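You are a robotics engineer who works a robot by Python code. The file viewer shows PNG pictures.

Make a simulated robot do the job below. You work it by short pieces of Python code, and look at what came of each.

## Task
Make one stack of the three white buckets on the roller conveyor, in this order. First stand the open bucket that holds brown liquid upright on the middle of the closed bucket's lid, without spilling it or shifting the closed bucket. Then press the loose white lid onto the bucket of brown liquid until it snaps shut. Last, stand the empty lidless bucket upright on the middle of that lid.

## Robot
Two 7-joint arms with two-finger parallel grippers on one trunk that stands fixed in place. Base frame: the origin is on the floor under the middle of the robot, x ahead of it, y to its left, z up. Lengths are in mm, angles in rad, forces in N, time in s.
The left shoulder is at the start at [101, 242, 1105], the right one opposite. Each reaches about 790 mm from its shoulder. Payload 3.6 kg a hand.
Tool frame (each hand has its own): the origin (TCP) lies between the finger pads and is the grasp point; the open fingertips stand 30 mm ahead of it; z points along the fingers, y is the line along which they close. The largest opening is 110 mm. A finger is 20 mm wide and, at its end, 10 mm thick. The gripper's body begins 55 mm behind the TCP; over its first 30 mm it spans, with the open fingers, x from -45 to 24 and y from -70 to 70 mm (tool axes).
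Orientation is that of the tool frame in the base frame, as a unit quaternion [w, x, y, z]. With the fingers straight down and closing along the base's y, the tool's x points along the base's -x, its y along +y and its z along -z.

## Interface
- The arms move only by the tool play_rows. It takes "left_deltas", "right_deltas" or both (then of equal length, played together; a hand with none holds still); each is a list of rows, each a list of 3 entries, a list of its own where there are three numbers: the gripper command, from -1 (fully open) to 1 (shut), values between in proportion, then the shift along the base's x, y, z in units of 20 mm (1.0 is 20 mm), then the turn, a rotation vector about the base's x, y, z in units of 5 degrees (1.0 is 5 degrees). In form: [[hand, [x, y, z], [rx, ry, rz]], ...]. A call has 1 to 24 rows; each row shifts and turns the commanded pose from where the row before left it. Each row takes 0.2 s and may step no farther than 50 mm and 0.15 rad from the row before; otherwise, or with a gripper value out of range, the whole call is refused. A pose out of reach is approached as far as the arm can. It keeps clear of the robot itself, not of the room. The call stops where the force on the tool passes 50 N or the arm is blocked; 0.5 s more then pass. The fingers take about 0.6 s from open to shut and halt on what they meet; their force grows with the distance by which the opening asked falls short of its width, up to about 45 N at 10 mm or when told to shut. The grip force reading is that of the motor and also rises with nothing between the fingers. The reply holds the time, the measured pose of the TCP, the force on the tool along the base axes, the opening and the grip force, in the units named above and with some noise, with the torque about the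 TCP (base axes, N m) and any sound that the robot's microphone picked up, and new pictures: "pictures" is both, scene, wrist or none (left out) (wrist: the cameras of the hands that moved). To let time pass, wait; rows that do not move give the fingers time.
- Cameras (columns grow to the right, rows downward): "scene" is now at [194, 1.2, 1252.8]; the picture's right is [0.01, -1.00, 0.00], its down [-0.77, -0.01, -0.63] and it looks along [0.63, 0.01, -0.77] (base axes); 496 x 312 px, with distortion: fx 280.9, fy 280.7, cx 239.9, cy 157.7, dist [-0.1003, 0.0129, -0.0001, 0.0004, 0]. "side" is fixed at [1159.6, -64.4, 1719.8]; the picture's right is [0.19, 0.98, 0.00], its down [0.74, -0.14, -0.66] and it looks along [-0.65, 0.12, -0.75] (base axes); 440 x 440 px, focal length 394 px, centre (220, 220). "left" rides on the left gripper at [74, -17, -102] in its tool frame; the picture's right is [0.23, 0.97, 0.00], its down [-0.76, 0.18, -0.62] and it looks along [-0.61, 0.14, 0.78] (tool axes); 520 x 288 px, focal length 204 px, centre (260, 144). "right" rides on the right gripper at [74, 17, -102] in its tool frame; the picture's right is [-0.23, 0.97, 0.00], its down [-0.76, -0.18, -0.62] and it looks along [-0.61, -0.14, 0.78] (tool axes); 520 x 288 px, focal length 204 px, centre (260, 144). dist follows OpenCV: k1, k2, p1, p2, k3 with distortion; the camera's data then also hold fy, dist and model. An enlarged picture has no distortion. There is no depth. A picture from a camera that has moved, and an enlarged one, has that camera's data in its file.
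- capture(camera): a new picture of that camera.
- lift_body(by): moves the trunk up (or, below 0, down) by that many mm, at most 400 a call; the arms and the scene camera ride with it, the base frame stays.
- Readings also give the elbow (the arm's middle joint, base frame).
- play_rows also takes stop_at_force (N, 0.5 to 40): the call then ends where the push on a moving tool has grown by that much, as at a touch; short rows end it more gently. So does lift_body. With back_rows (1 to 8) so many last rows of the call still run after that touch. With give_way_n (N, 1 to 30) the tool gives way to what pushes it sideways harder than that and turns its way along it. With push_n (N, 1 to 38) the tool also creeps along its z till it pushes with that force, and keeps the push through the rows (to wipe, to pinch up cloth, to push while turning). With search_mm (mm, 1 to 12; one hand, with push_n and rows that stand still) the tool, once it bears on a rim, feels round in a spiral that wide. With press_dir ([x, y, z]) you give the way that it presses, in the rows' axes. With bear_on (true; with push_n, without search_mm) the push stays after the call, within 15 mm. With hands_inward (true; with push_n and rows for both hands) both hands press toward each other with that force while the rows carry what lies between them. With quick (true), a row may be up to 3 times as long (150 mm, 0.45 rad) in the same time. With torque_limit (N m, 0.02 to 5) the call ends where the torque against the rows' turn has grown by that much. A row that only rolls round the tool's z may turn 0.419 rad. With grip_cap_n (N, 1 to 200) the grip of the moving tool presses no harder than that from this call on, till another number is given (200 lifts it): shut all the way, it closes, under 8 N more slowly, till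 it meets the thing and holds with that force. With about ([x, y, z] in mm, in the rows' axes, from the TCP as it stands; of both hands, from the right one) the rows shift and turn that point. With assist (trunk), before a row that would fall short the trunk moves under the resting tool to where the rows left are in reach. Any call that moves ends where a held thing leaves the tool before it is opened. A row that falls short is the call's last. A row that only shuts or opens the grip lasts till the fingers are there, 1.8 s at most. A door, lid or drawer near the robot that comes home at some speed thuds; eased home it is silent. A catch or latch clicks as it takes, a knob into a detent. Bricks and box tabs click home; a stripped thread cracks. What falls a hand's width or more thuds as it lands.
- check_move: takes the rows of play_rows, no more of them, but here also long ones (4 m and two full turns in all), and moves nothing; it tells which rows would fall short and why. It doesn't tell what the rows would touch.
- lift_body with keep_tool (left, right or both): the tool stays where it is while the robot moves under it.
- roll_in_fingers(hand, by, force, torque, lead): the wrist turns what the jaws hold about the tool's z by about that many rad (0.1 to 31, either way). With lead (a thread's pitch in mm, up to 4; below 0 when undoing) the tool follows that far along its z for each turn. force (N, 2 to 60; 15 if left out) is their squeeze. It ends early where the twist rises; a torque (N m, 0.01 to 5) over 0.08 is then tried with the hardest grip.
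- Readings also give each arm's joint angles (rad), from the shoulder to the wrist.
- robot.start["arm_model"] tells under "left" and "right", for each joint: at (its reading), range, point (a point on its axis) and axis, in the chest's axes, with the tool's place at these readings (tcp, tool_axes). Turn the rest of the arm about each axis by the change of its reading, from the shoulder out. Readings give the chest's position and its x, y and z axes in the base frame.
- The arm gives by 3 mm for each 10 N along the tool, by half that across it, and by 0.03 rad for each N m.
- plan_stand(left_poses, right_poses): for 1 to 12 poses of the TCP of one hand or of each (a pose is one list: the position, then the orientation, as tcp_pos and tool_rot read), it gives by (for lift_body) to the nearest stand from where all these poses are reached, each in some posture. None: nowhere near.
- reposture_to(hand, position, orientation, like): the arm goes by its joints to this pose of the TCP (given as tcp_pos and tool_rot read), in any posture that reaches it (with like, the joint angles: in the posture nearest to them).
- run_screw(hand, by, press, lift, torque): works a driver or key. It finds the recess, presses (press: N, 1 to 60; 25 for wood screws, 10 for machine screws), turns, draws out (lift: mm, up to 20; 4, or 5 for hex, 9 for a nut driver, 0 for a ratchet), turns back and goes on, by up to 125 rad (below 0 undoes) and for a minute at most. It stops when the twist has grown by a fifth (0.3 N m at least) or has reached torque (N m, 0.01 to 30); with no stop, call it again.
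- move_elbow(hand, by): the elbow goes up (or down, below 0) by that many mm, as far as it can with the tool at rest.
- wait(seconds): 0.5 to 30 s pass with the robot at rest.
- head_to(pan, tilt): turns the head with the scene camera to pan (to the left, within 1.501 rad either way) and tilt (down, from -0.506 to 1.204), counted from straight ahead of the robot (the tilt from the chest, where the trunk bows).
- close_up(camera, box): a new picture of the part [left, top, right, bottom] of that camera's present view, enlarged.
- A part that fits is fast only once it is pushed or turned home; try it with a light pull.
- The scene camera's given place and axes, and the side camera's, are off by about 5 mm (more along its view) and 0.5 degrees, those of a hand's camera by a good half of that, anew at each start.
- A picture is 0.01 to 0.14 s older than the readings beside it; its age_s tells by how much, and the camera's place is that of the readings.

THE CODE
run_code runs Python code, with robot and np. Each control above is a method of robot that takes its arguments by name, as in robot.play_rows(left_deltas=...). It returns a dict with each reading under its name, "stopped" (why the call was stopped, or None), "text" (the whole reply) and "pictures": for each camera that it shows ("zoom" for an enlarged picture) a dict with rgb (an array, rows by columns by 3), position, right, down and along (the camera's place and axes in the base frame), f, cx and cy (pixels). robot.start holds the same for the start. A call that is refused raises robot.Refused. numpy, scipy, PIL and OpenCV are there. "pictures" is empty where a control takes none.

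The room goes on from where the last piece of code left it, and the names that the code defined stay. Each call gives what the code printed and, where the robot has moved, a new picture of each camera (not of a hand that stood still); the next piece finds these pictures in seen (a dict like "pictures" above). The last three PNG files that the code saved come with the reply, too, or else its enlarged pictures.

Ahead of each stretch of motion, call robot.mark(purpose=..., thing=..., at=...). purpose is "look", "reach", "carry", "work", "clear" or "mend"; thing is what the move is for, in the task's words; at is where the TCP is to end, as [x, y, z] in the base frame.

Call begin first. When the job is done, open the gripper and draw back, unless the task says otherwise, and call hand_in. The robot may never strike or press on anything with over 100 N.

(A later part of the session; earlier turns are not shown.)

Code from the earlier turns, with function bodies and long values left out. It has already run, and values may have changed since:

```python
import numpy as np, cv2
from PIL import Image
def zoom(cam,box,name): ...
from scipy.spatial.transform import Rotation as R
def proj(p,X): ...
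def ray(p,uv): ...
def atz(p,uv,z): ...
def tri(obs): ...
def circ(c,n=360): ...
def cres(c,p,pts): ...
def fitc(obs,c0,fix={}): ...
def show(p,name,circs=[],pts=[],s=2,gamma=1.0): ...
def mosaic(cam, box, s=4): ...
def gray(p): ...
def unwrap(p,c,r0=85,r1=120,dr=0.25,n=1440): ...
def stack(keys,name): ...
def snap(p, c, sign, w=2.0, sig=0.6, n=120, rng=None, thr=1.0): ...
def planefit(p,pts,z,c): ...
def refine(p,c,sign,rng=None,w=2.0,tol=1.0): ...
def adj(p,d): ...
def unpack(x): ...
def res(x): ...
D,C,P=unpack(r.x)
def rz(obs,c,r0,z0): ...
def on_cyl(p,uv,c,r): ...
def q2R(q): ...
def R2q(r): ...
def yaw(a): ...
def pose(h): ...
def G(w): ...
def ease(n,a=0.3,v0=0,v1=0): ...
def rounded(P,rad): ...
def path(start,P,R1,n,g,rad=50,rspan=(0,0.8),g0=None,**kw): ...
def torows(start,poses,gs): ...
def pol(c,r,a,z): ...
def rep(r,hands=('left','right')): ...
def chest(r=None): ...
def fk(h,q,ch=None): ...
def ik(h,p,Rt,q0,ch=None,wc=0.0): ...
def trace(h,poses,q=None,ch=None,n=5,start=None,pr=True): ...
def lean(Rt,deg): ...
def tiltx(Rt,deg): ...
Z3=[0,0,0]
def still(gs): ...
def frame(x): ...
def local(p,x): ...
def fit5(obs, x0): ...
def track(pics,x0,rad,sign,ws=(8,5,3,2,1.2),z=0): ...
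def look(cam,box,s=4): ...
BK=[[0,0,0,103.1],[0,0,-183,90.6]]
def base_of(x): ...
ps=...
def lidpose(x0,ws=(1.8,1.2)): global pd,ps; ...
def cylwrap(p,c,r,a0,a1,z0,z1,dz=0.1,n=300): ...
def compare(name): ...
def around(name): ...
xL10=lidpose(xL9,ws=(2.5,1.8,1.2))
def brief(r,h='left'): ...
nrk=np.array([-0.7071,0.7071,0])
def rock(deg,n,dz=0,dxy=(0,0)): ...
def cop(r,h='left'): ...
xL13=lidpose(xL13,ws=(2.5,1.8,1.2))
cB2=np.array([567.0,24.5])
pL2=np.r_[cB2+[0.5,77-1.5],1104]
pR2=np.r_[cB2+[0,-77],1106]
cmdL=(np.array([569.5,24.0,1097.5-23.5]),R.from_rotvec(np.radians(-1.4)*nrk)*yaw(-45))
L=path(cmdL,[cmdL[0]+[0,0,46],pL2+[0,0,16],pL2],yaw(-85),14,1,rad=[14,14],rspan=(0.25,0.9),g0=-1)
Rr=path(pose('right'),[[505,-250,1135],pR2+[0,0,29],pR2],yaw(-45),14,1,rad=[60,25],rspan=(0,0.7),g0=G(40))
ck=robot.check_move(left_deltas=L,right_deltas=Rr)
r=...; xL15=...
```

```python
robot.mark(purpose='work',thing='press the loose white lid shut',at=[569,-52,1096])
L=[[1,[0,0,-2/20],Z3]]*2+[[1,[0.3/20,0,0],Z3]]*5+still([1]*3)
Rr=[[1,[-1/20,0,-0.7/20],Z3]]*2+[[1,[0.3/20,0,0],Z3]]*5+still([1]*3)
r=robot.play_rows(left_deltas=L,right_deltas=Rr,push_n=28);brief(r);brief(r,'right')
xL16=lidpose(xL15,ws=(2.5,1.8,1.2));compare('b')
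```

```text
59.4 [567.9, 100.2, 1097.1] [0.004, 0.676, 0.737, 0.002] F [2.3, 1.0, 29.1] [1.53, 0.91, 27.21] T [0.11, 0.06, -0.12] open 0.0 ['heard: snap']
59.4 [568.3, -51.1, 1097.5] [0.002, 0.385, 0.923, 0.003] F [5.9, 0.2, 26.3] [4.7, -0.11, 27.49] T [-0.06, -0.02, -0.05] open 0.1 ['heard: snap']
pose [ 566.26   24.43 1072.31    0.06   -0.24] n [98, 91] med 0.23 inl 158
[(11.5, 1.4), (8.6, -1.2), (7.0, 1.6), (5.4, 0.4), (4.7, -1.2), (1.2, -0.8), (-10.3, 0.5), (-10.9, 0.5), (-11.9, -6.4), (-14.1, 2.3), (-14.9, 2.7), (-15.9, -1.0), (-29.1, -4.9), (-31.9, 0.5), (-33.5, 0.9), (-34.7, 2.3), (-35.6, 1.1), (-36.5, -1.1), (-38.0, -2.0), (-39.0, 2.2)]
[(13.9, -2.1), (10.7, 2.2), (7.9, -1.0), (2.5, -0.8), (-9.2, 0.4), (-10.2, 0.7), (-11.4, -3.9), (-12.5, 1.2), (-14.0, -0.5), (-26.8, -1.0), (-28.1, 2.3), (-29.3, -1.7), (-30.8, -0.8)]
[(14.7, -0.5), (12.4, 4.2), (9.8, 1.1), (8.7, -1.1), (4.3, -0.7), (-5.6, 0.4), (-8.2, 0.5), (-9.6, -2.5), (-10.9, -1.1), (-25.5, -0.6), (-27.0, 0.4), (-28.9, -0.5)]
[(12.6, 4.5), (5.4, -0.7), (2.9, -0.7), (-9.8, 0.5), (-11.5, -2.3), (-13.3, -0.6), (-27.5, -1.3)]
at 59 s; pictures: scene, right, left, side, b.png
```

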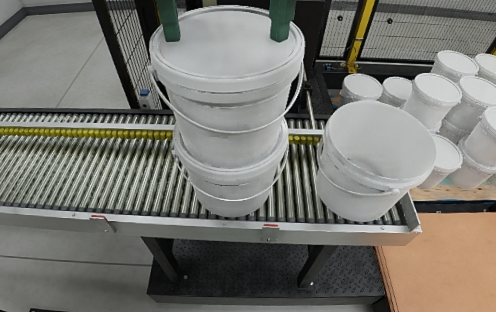

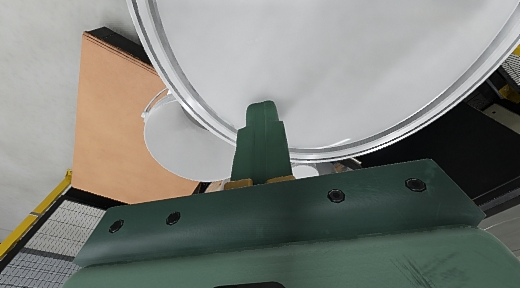

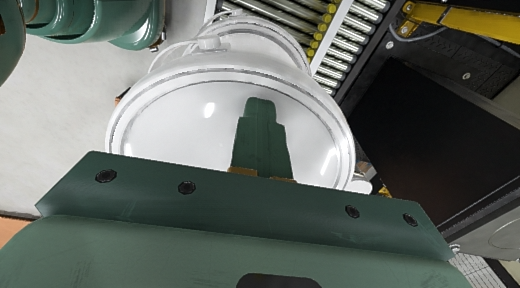

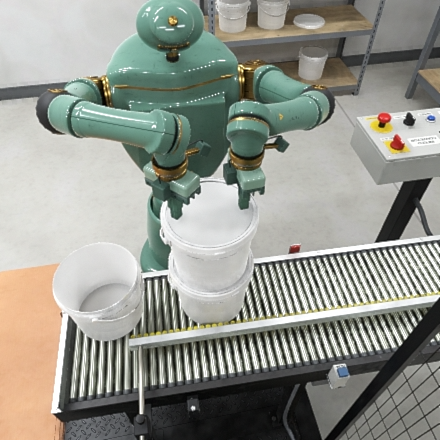

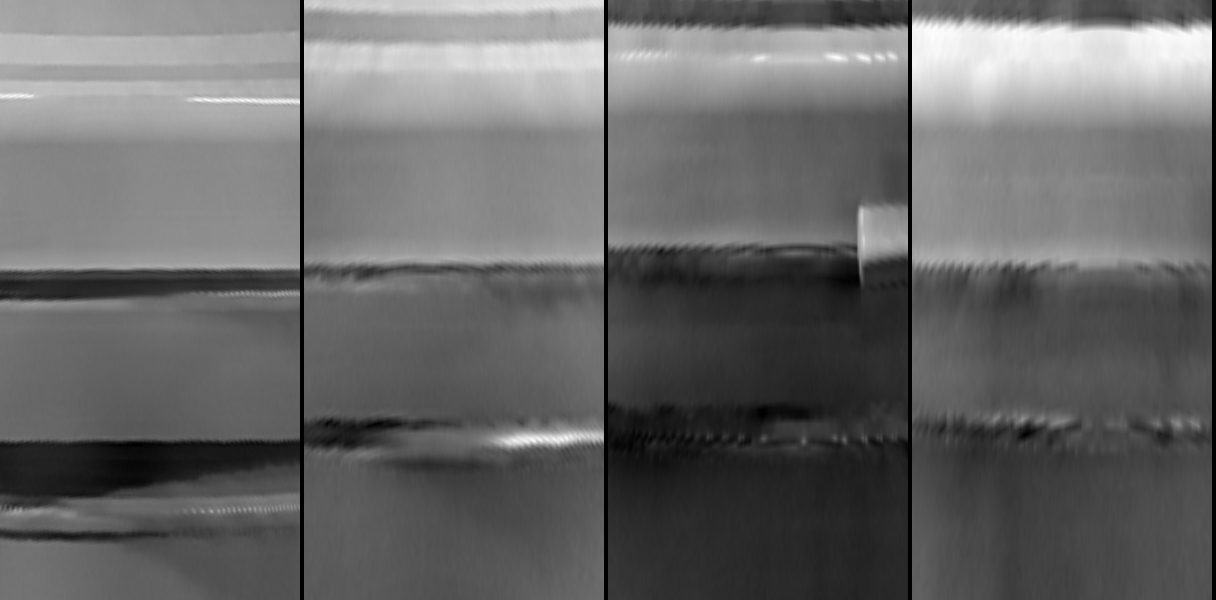

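```python
robot.mark(purpose='clear',thing='snapped lid',at=[568,-52,1127])
L=[[1,[0,0,dz/20],Z3] for dz in (7,11,14,12)]
r=robot.play_rows(left_deltas=L,right_deltas=L);brief(r);brief(r,'right')
xL17=lidpose(xL16,ws=(2.5,1.8,1.2));compare('b');p6,d6=around('a')
aE=-126.5
gE=pol(C['E'],105,aE,872);RE=tiltx(yaw(aE+90),-4)
dE=pol(xL17,105,aE,1240)
for zs in ([gE],[dE,dE+[0,0,45]],[dE,dE+[0,0,80]],[gE,dE,dE+[0,0,80]]):
    print(robot.plan_stand(right_poses=[p.tolist()+R2q(RE) for p in zs])['text'])
trace('right',[(gE+[0,0,100],RE),(gE,RE),(gE+[0,30,410],RE),(dE+[0,0,45],RE),(dE,RE),(dE+[0,0,70],RE)])
```

```text
61.4 [570.2, 100.3, 1129.9] [0.0, 0.675, 0.738, -0.002] F [0.1, 0.5, 0.2] None T [-0.02, -0.01, -0.01] open 0.0 []
61.4 [571.2, -52.6, 1126.3] [-0.003, 0.383, 0.924, -0.001] F [-0.4, 0.6, 0.1] None T [0.01, -0.02, -0.04] open 0.1 []
pose [ 566.36   24.46 1072.47    0.09   -0.17] n [106, 98] med 0.24 inl 177
[(11.9, 1.0), (8.9, -1.4), (7.3, 1.6), (5.7, 0.4), (5.0, -1.4), (1.5, -0.8), (-10.0, 0.5), (-10.6, 0.5), (-11.6, -6.1), (-13.8, 2.5), (-14.6, 2.5), (-15.7, -1.0), (-28.8, -4.8), (-31.6, 0.6), (-34.3, 2.2), (-35.3, 1.1), (-36.2, -1.1), (-37.7, -1.9), (-38.7, 2.2)]
[(14.0, -2.1), (10.8, 2.4), (8.0, -1.0), (2.5, -0.9), (-10.2, 0.6), (-11.4, -3.7), (-12.5, 0.9), (-14.2, -0.4), (-26.8, -0.8), (-28.0, 2.3), (-29.2, -2.0), (-30.8, -0.5)]
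[(14.7, -0.8), (12.2, 4.3), (9.7, 1.2), (8.6, -1.2), (6.8, -0.6), (4.2, -0.7), (-5.7, 0.4), (-8.3, 0.5), (-9.6, -2.4), (-11.0, -1.1), (-13.9, 0.4), (-25.6, -0.5), (-27.1, 0.4), (-29.0, -0.4)]
[(12.5, 4.6), (5.3, -0.7), (2.7, -0.8), (-9.8, 0.5), (-11.6, -2.4), (-13.3, -0.5), (-27.6, -1.3)]
by: 0.0
by: 300.0
by: 300.0
by: 100.0
  right [ 495. -352.  972.] err 0.0 [ 2.18  1.16 -1.86  1.85 -1.98  1.84 -2.42] minmargin j7 0.58 elbow [ 243. -518. 1151.]
  right [ 495. -352.  872.] err 0.0 [ 1.89  1.17 -1.82  1.86 -2.04  1.59 -2.3 ] minmargin j4 0.66 elbow [ 249. -519. 1110.]
  right [ 495. -322. 1282.] err 11.6 [ 2.97  0.59 -2.38  1.19 -1.59  2.34 -3.  ] minmargin j7 0.00 elbow [ 227. -400. 1344.]
  right [ 504.  -60. 1285.] err 0.1 [ 2.64  0.1  -1.78  0.88 -1.83  2.53 -2.65] minmargin j1 0.32 elbow [ 314. -246. 1334.]
  right [ 504.  -60. 1240.] err 0.0 [ 2.54  0.21 -1.66  1.12 -1.82  2.37 -2.4 ] minmargin j1 0.43 elbow [ 333. -279. 1312.]
  right [ 504.  -60. 1310.] err 0.2 [ 2.75 -0.01 -2.06  0.69 -1.65  2.59 -2.86] minmargin j7 0.14 elbow [ 295. -214. 1349.]
at 61 s; pictures: scene, right, left, side, b.png, a.png
```

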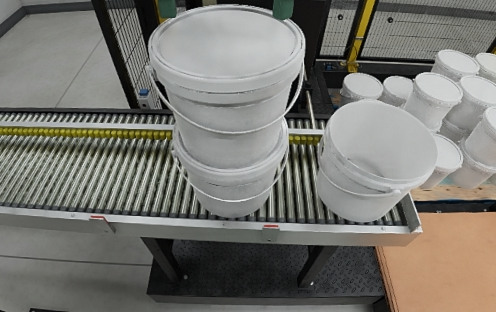

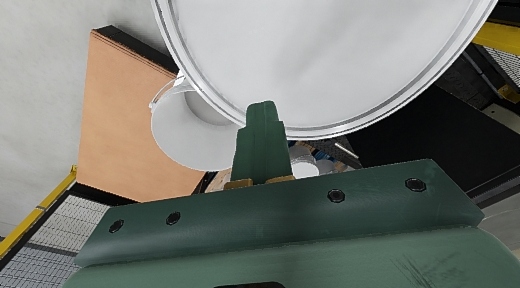

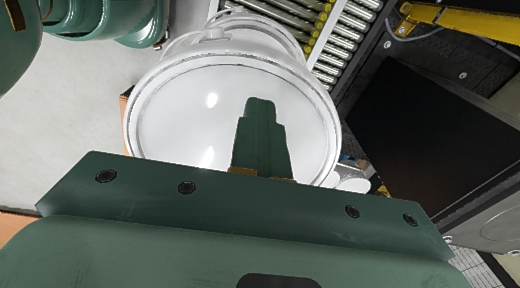

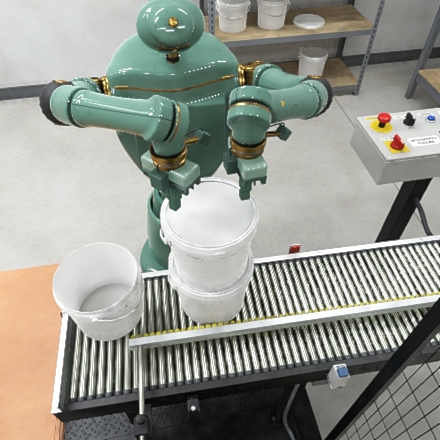

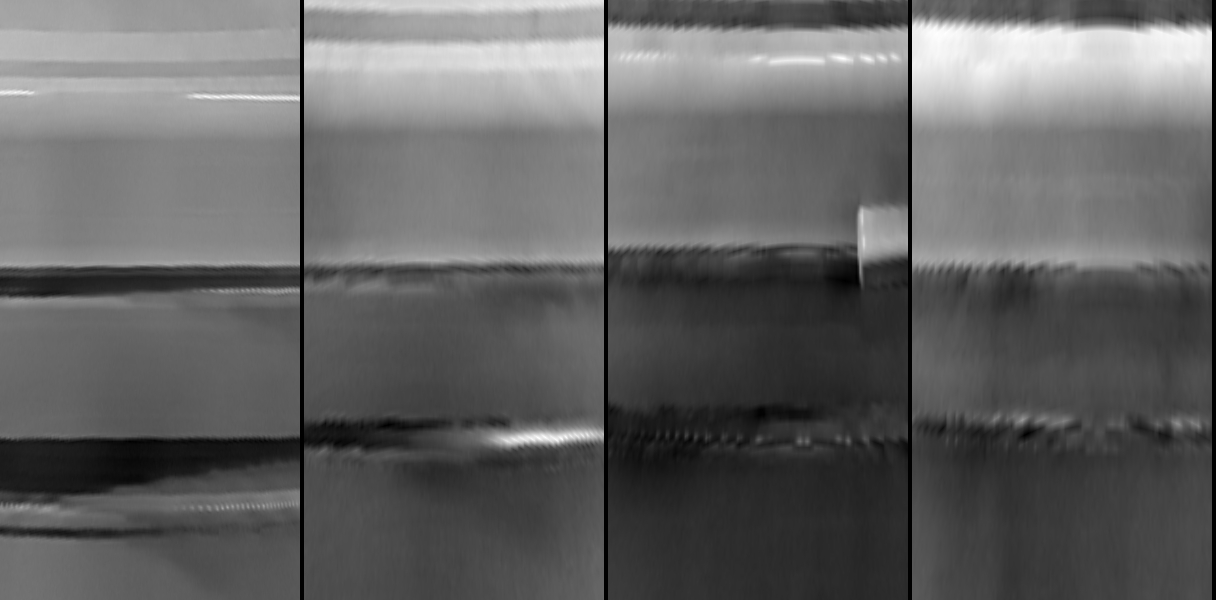

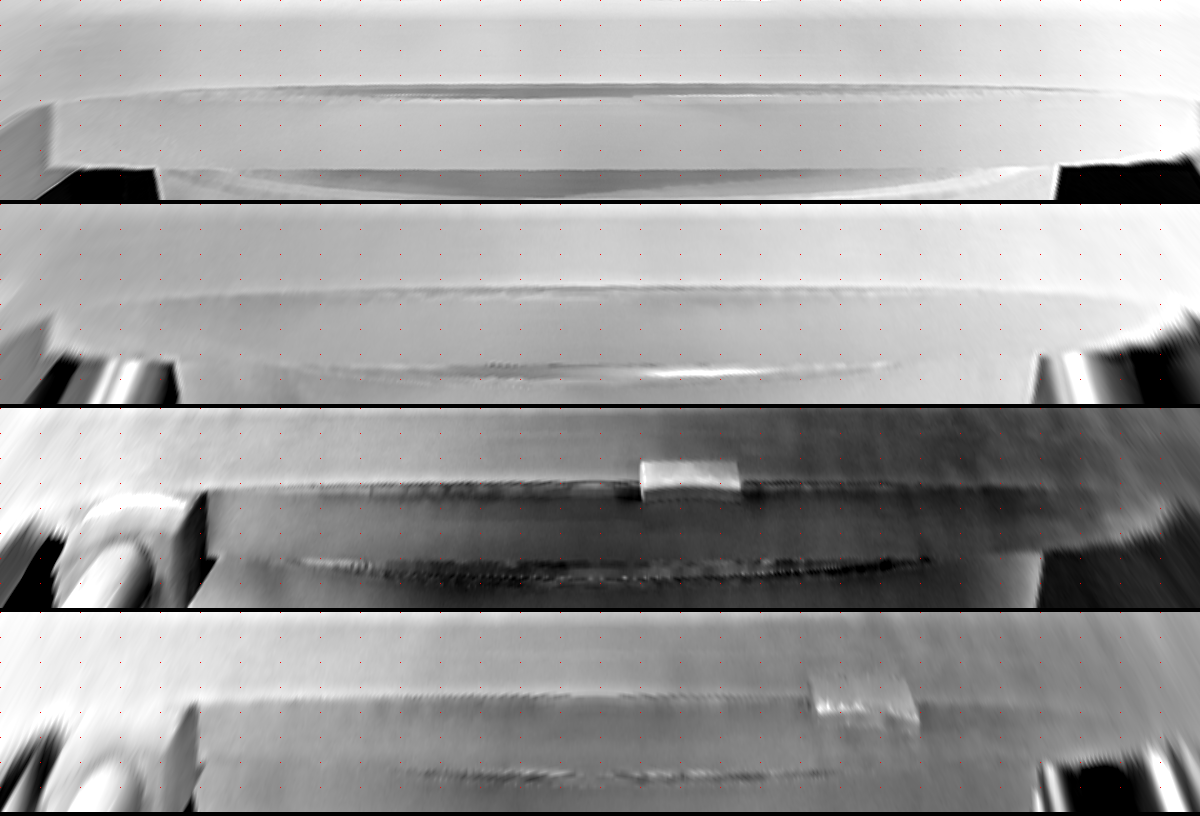

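```python
Rr=path(pose('right'),[[535,-200,1125],gE-RE.apply([0,0,120]),gE],RE,16,G(40),rad=[70,60],rspan=(0,0.7),g0=1)
L=path(pose('left'),[[480,340,1125]],None,10,1)+still([1]*6)
ck=robot.check_move(left_deltas=L,right_deltas=Rr);print(ck['text'],max(np.linalg.norm(l[1])*20 for l in Rr+L))
if 'short' not in ck['text']:
    robot.mark(purpose='reach',thing='empty lidless bucket',at=gE.tolist())
    r=rep(robot.play_rows(left_deltas=L,right_deltas=Rr))
    pw=look('right',[150,0,450,190],3);show(pw,'a',[C['E']],s=1,gamma=1.5)
print(gE)
```

```text
every row is in reach 37.56882867540752
t: 65.6
left_tcp_pos: [479.0, 340.2, 1123.3]
left_tool_rot: [0.0, 0.675, 0.738, -0.002]
left_ft_force: [-0.5, 0.0, -0.5]
left_wrist_torque: [0.0, -0.01, 0.03]
left_opening: 0.0
left_finger_force: 34.5
left_joint angles: [2.505, 1.012, -1.841, 1.684, 2.862, -2.365, 0.084]
left_elbow: [252.5, 491.7, 1219.2]
right_tcp_pos: [492.9, -352.5, 873.4]
right_tool_rot: [0.012, 0.312, 0.949, 0.033]
right_ft_force: [0.2, 0.3, -0.1]
right_wrist_torque: [0.0, 0.02, 0.02]
right_opening: 41.2
right_finger_force: 0.0
right_joint angles: [1.981, 1.171, -1.925, 1.869, -2.0, 1.552, -2.281]
right_elbow: [246.3, -518.1, 1119.8]
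left joints allow a turn about the tool's z of: [2.967, -2.618]
right joints allow a turn about the tool's z of: [5.411, -0.698]
trunk travel left (down, up): [-222.0, 541.0]
chest position: [82.2, -0.7, 1107.8]
chest axes: [[0.9737, 0.0, -0.2277], [0.0, 1.0, 0.0], [0.2277, 0.0, 0.9737]]
head pan, tilt: [0.012, 0.883]
[ 495.365 -352.447  872.   ]
at 66 s; pictures: scene, right, left, side, a.png
```

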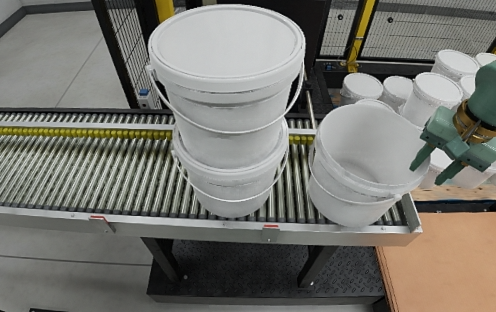

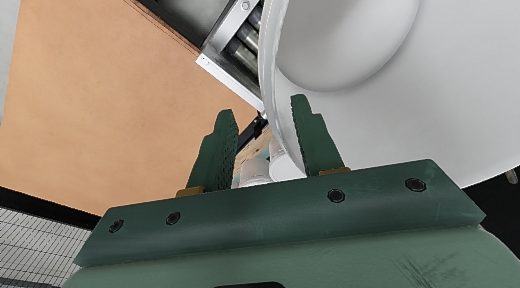

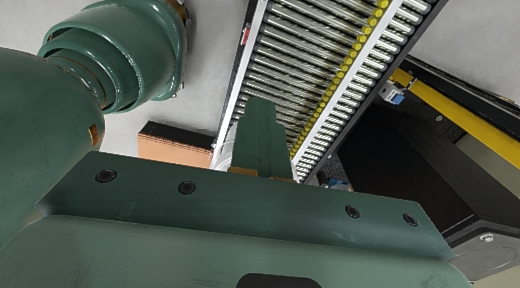

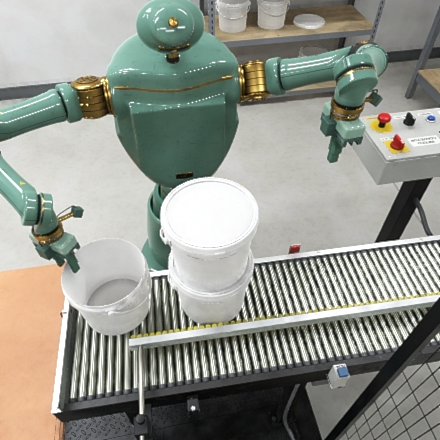

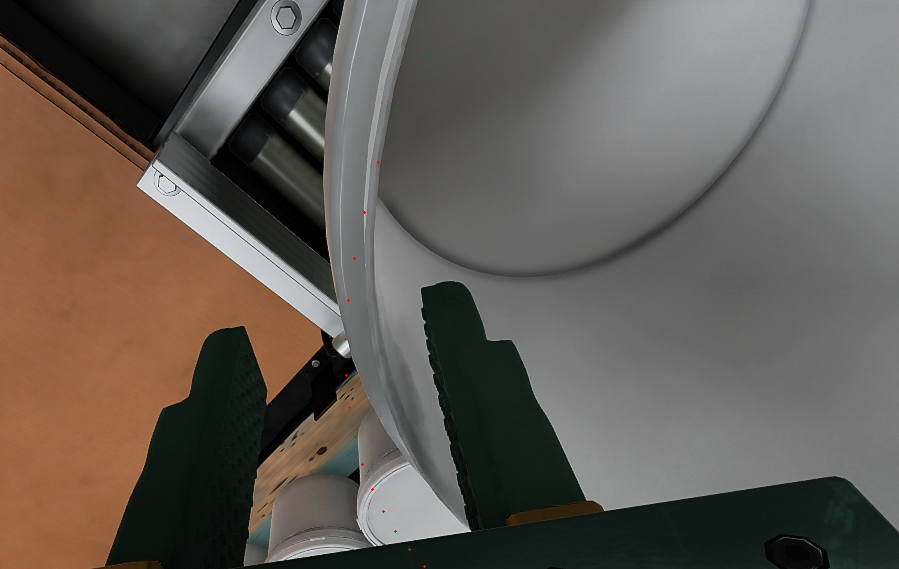

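```python
ps=look('scene',[290,80,450,240]);pd=look('side',[45,225,165,345])
o1=atz(seen['scene'],[(315,137),(355,99),(385,104),(420,172),(385,186),(340,168)],883.4);print(o1)
o2=atz(seen['side'],[(62,275),(105,238),(146,265),(105,307)],883.4);print(o2)
c,e=planefit(seen['side'],[(62,275),(105,238),(146,265),(105,307)],883.4,C['E']);print(c)
xE=track([ps,pd],[c[0],c[1],883.4,0,0],103.1,1)
show(local(ps,xE),'a',BK,s=1.5);show(local(pd,xE),'b',BK,s=2);show(local(pw,xE),'c',BK,s=1)
p0,R0=pose('right');v=p0[:2]-xE[:2];print(np.linalg.norm(v),np.degrees(np.arctan2(v[1],v[0])))
```

```text
[[ 546.551 -131.039  883.4  ]
 [ 658.423 -234.53   883.4  ]
 [ 644.686 -295.644  883.4  ]
 [ 468.661 -300.549  883.4  ]
 [ 440.333 -228.831  883.4  ]
 [ 476.106 -162.074  883.4  ]]
[[ 541.504 -351.973  883.4  ]
 [ 440.042 -245.904  883.4  ]
 [ 550.333 -142.15   883.4  ]
 [ 653.378 -245.33   883.4  ]]
[ 546.71  -245.595  883.4    106.587]
pose [ 546.56 -247.7   883.97    0.03    0.29] n [112, 111] med 0.12 inl 198
117.74348519510677 -117.11460784865498
at 66 s; pictures: a.png, b.png, c.png
```

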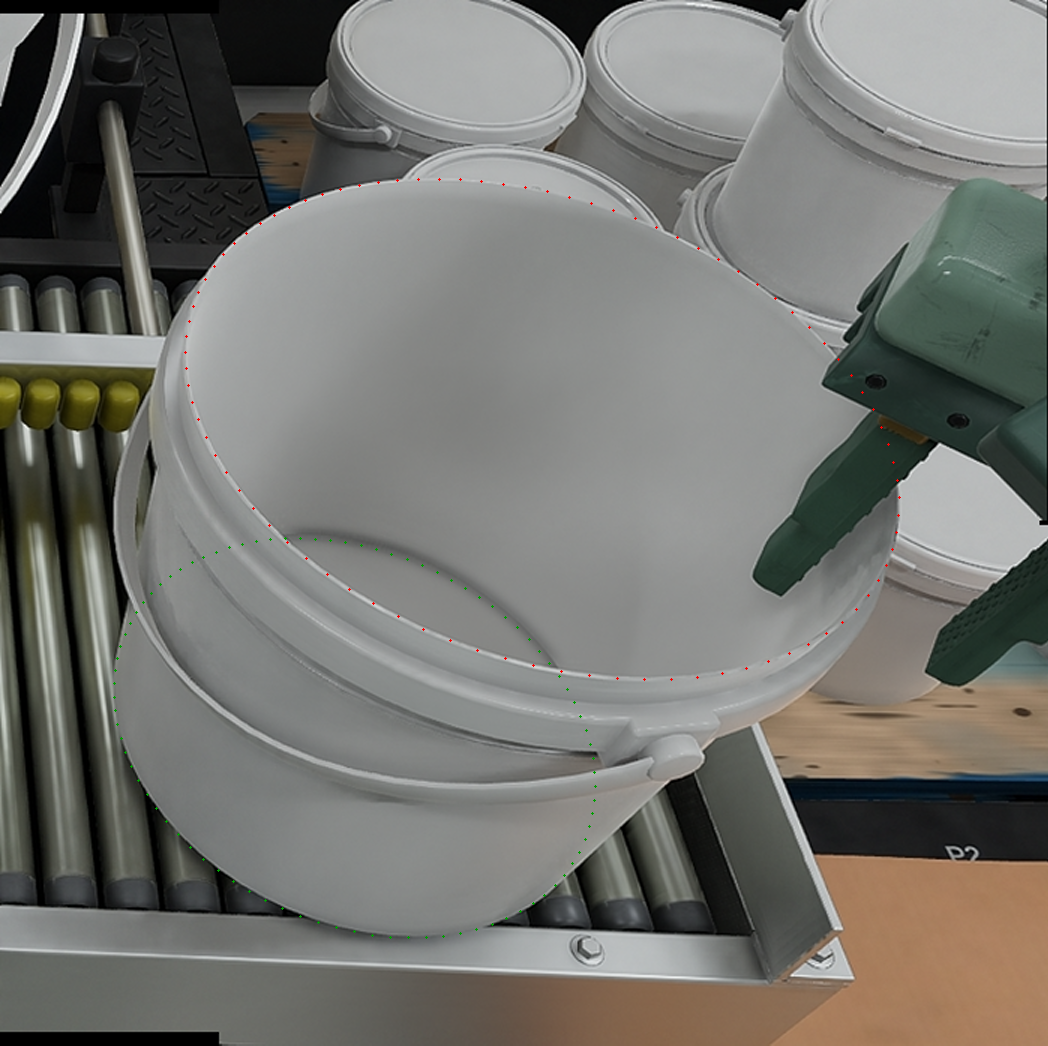

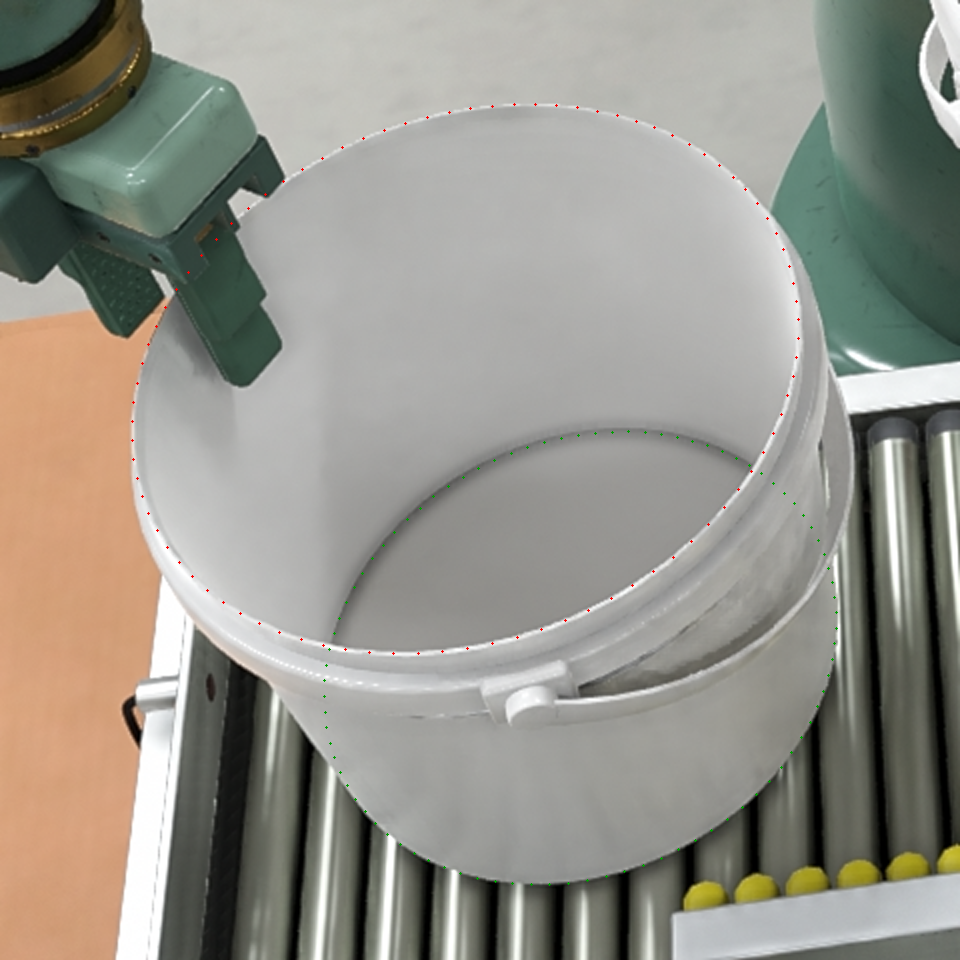

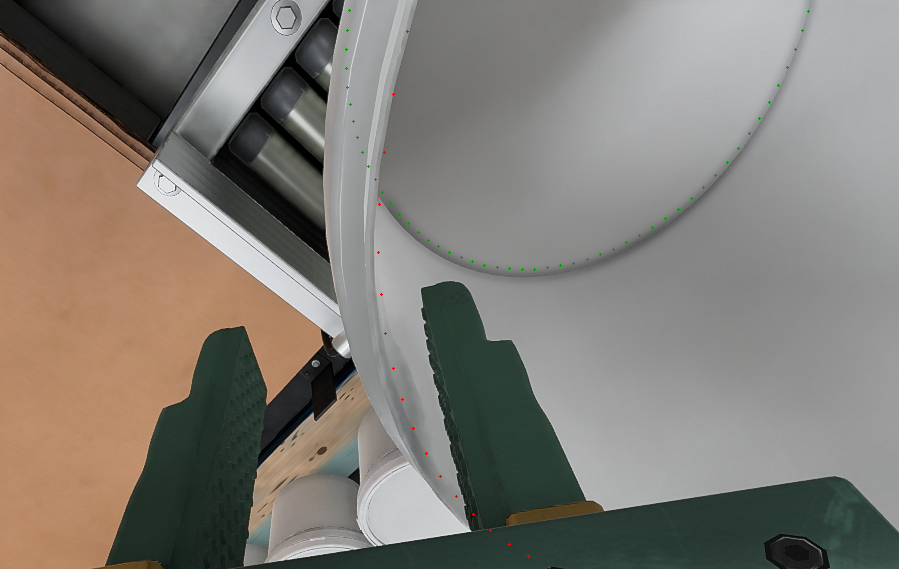

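```python
l1=atz(ps,np.array([685,760])/1.5,863)[0];l2=atz(pd,np.array([532,712])/2,863)[0]
aLug=np.degrees(np.arctan2(*(l1-l2)[1::-1]))%360;print(l1,l2,aLug)
aE=aLug+56.25-360
gE=pol(xE,107,aE,873);RE=tiltx(yaw(aE+90),-4);print(aE,gE)
robot.mark(purpose='reach',thing='empty lidless bucket',at=gE.tolist())
Rr=path(pose('right'),[gE],RE,3,G(36),rspan=(0,1),g0=G(40))+still([G(30),G(22),G(14),G(6),1,1,1])
r=brief(robot.play_rows(right_deltas=Rr),'right')
ps=look('scene',[290,80,450,240]);pd=look('side',[45,225,165,345])
xE2=track([ps,pd],xE,103.1,1)
show(local(ps,xE2),'a',BK,s=1.5);show(local(pd,xE2),'b',BK,s=2)
xL18=lidpose(xL17)
dE=pol(xL18,106,aE,1240)
print(robot.plan_stand(right_poses=[p.tolist()+R2q(RE) for p in (gE+[0,0,400],dE,dE+[0,0,80])])['text'])
```

```text
[ 431.637 -264.019  863.   ] [ 662.65 -233.22  863.  ] 187.59380520829006
-116.15619479170994 [ 499.396 -343.74   873.   ]
68.4 [499.5, -343.8, 872.4] [0.006, 0.226, 0.974, 0.033] F [0.0, -0.4, -0.1] [0.02, -0.04, -0.16] T [-0.18, 0.06, 0.01] open 8.7 []
pose [ 545.95 -247.43  884.56    0.62    0.25] n [104, 108] med 0.12 inl 196
pose [ 566.31   24.36 1072.56    0.04   -0.16] n [120, 120] med 0.17 inl 211
by: 300.0
at 68 s; pictures: scene, right, side, a.png, b.png
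```

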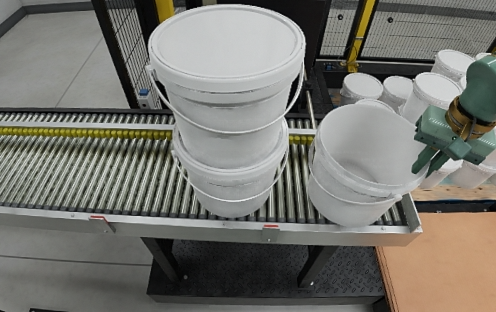

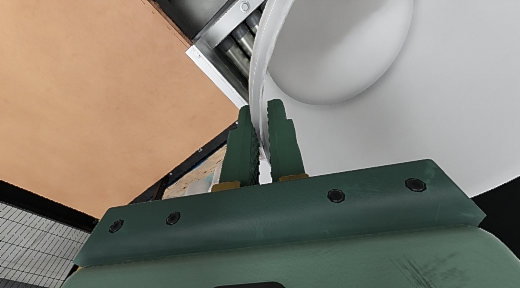

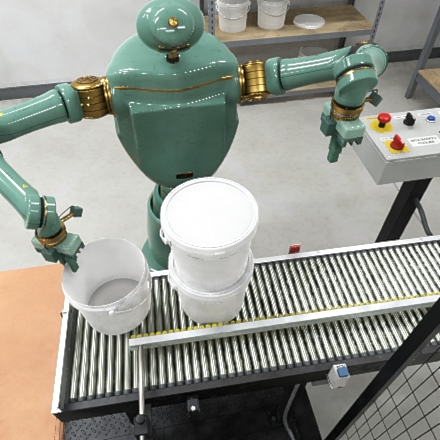

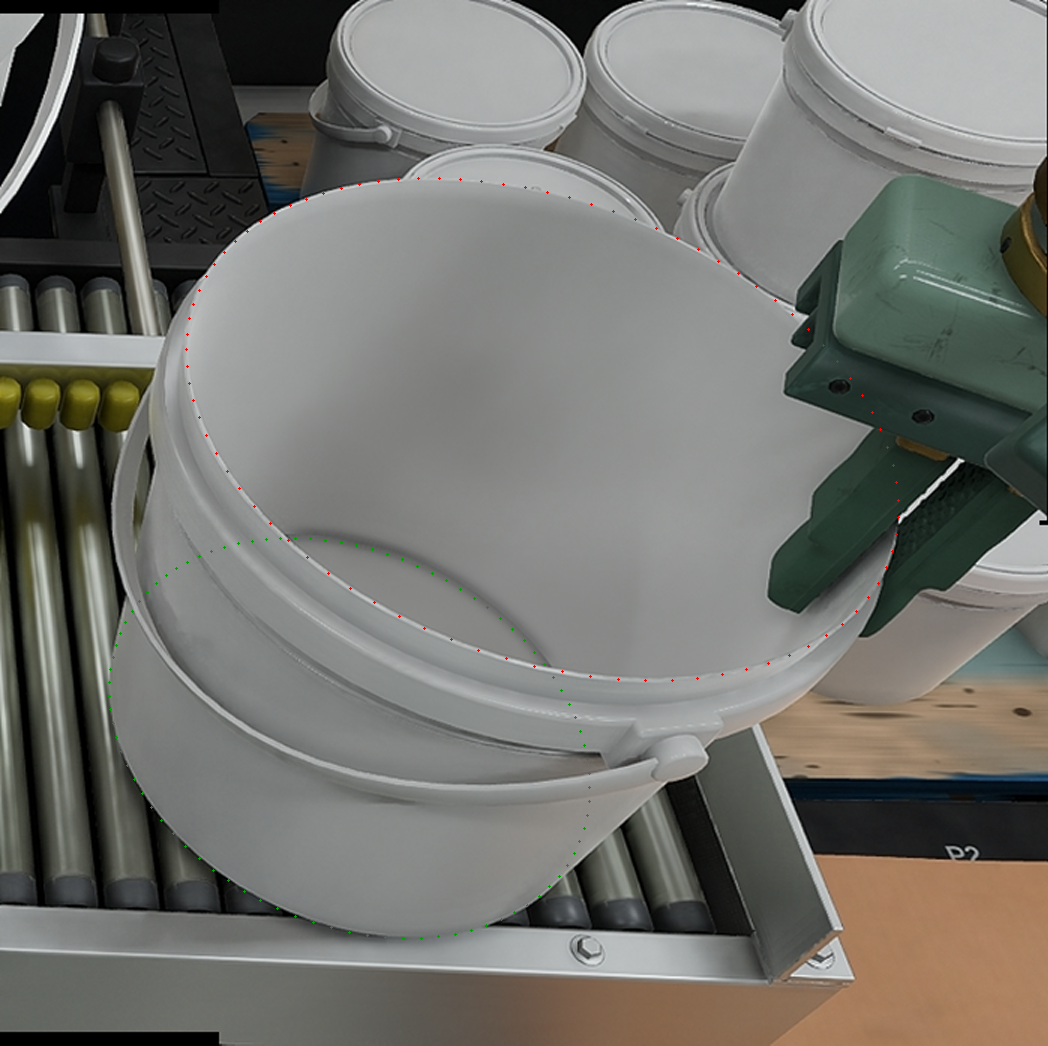

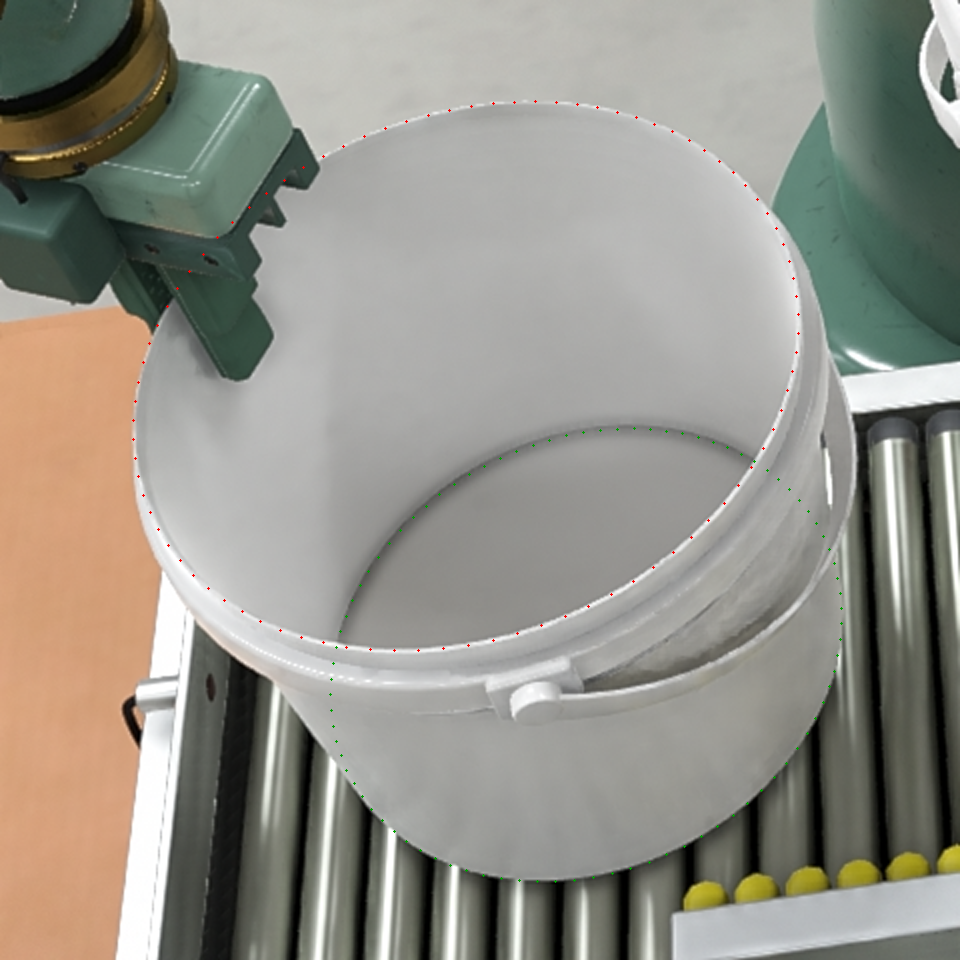

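```python
p0,R0=pose('right');offE=p0-xE2[:3]
goalE=np.r_[xL18[:2],1250.3]+offE
robot.mark(purpose='carry',thing='empty lidless bucket',at=goalE.tolist())
Rlev=R.from_rotvec(np.radians([-0.55,-0.1,0]))*R0
r=brief(robot.play_rows(right_deltas=path((p0,R0),[p0+[0,0,110]],Rlev,6,1,rspan=(0.2,1),a=0.45)),'right')
if r['stopped'] is None and r['right_opening']>6:
    r=rep(robot.lift_body(by=300))
```

```text
69.9 [500.1, -343.2, 982.6] [0.007, 0.225, 0.974, 0.028] F [0.4, 0.3, -1.1] None T [-0.18, 0.07, 0.01] open 8.7 []
t: 74.3
left_tcp_pos: [479.6, 340.2, 1422.1]
left_tool_rot: [-0.001, 0.676, 0.737, -0.001]
left_ft_force: [-0.2, 0.0, 0.2]
left_wrist_torque: [0.01, 0.01, -0.01]
left_opening: 0.0
left_finger_force: 34.4
left_joint angles: [2.159, 0.831, -1.801, 1.349, 2.765, -2.334, -0.098]
left_elbow: [224.4, 454.7, 1525.7]
right_tcp_pos: [500.3, -343.4, 1282.4]
right_tool_rot: [0.01, 0.225, 0.974, 0.03]
right_ft_force: [0.2, -0.7, -1.6]
right_wrist_torque: [-0.13, 0.09, 0.0]
right_opening: 8.7
right_finger_force: 44.7
right_joint angles: [1.897, 0.923, -1.826, 1.473, -1.943, 1.845, -2.744]
right_elbow: [232.0, -475.8, 1465.4]
trunk travel left (down, up): [-522.0, 241.0]
chest position: [8.5, 0.5, 1407.4]
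chest axes: [[0.9998, 0.0, -0.0221], [0.0, 1.0, 0.0001], [0.0221, -0.0001, 0.9998]]
head pan, tilt: [0.012, 0.883]
at 74 s; pictures: scene, right, left, side
```

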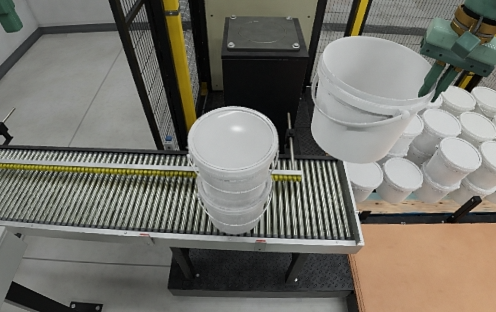

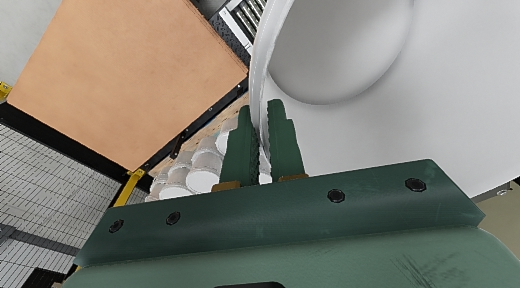

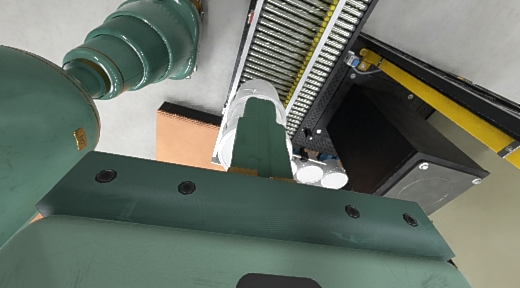

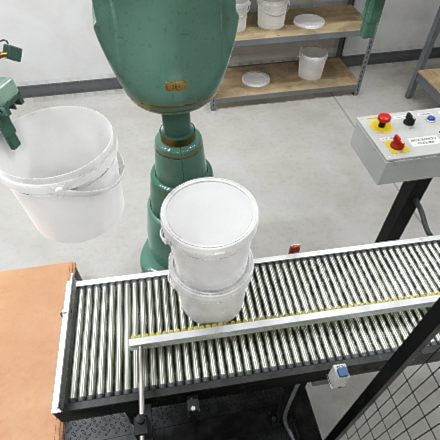

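```python
p1,R1=pose('right')
ps=look('scene',[170,20,450,200]);pd=look('side',[0,95,280,265])
xs=track([ps,pd],xL18,104.2,-1,ws=(2.5,1.8,1.2))
c_s,_=refine(ps,np.r_[xL18[:3],104.2],-1);print('scene only',c_s)
xE3=track([ps,pd],np.r_[xE2[:3]+p1-p0,0,0],103.1,1,ws=(5,3,2,1.2));print('pred',xE2[:3]+p1-p0,'base',base_of(xE3))
show(local(ps,xE3),'a',BK,s=1);show(ps,'c',[np.r_[xL18[:3],104.2]],s=1);show(local(pd,xE3),'b',BK,s=1)
b=base_of(xE3);off=p1-b
Rr=path((p1,R1),[np.r_[xL18[:2],b[2]]+off,np.r_[xL18[:2],1086]+off],None,14,1,rad=20,a=0.35)
ck=robot.check_move(right_deltas=Rr);print(ck['text'],max(np.linalg.norm(l[1])*20 for l in Rr))
```

```text
pose [ 567.26   24.31 1073.63    0.05   -0.21] n [120, 120] med 0.14 inl 223
scene only [ 568.318   24.459 1072.56   104.714]
pose [ 547.42 -247.95 1291.12   -0.06   -0.21] n [109, 85] med 0.33 inl 131
pred [ 546.75  -247.034 1294.56 ] base [ 548.1   -248.125 1108.117]
every row is in reach 27.757405628042054
at 74 s; pictures: scene, side, a.png, c.png, b.png
```

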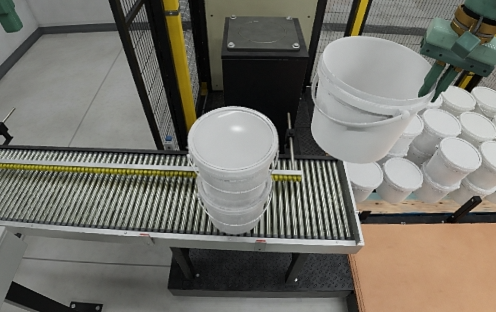

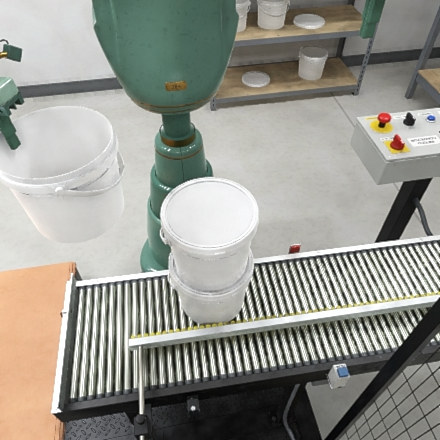

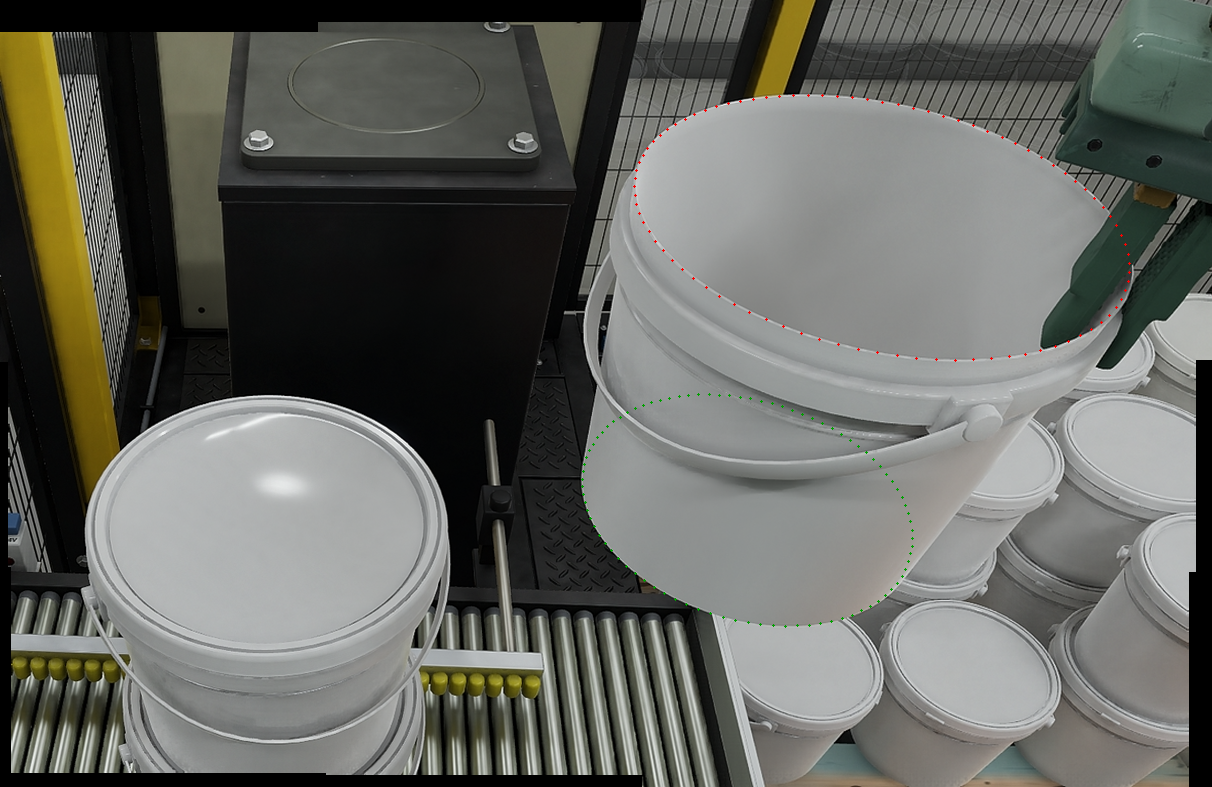

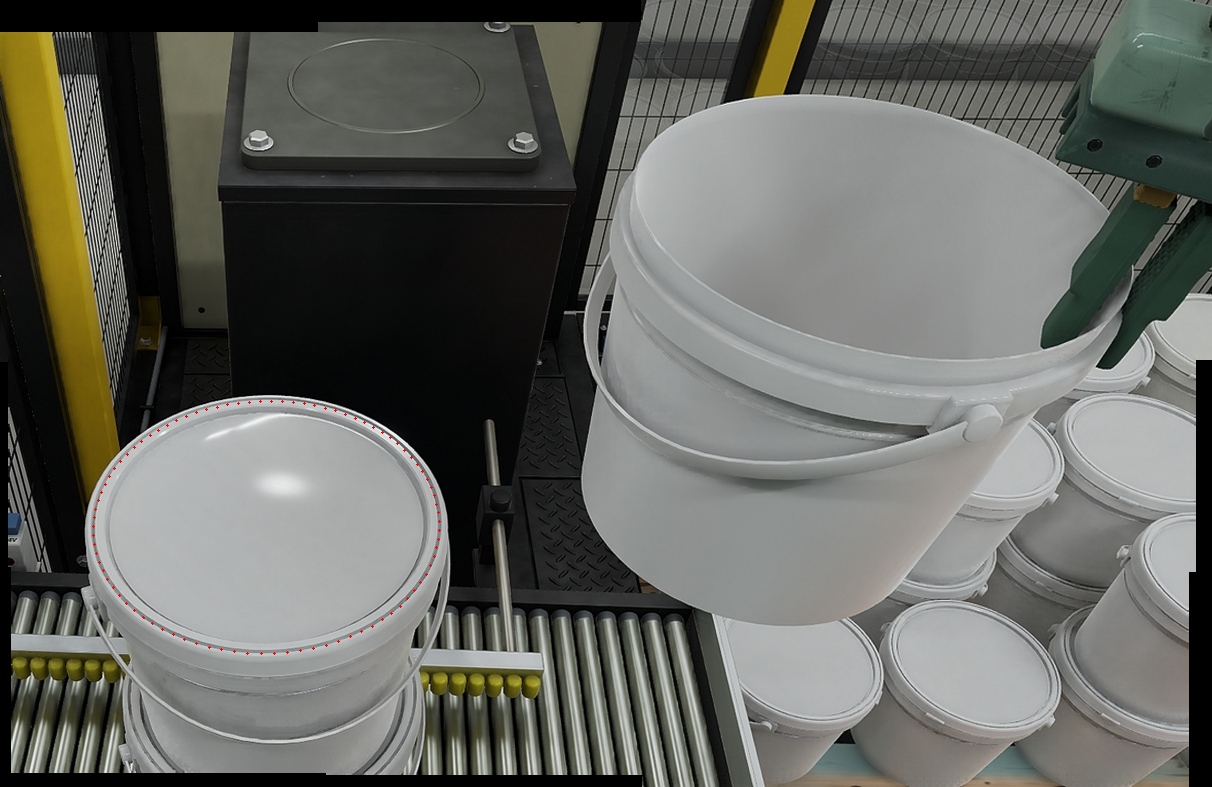

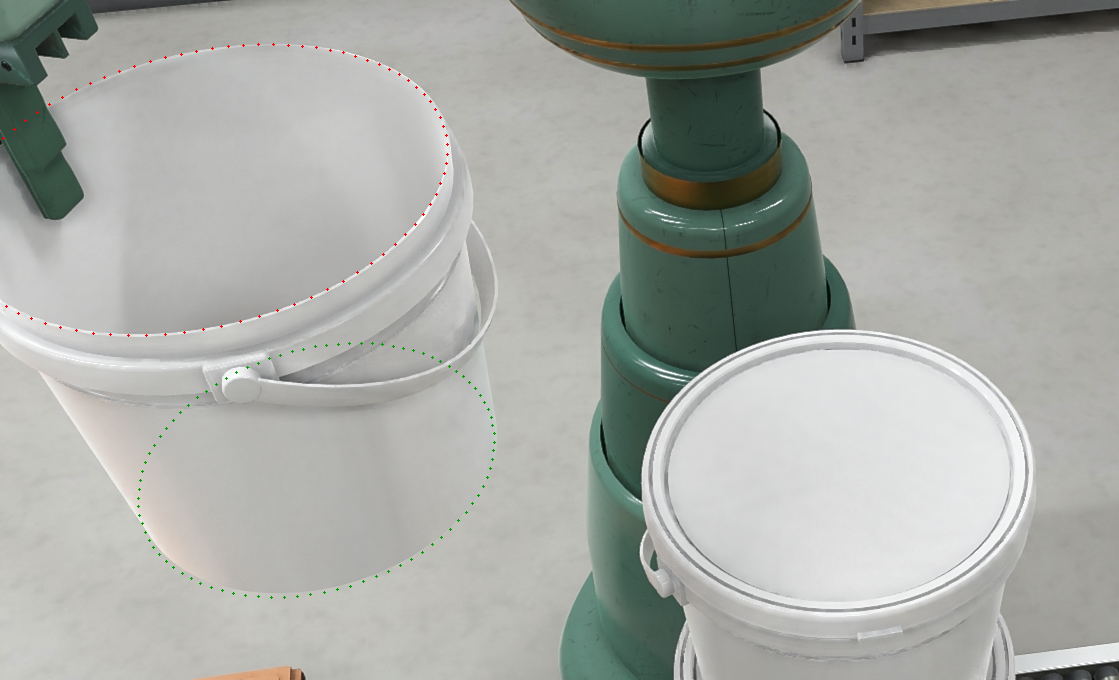

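```python
Rr=path((p1,R1),[np.r_[xs[:2],b[2]]+off,np.r_[xs[:2],1086]+off],None,15,1,rad=20,a=0.4)
r=brief(robot.play_rows(right_deltas=Rr),'right')
p2,R2=pose('right')
def Epose(x0,ws=(5,3,2,1.2)):
    global ps,pd
    ps=look('scene',[170,35,300,240],5);pd=look('side',[140,110,275,330])
    x=track([ps,pd],x0,103.1,1,ws=ws);print('base',base_of(x),'lid',xs[:3])
    show(local(ps,x),'a',BK,s=1.3);show(local(pd,x),'b',BK,s=1.6,gamma=2);return x
xE4=Epose(np.r_[xE3[:3]+p2-p1,0,0])
```

```text
77.8 [519.6, -72.3, 1259.6] [0.009, 0.226, 0.974, 0.029] F [0.6, 0.9, -2.1] None T [-0.17, 0.08, 0.03] open 8.7 []
pose [ 565.31   22.41 1270.36    0.19   -0.27] n [90, 90] med 0.21 inl 155
base [ 566.175   23.011 1087.367] lid [ 567.258   24.307 1073.625]
at 78 s; pictures: scene, right, side, a.png, b.png
```

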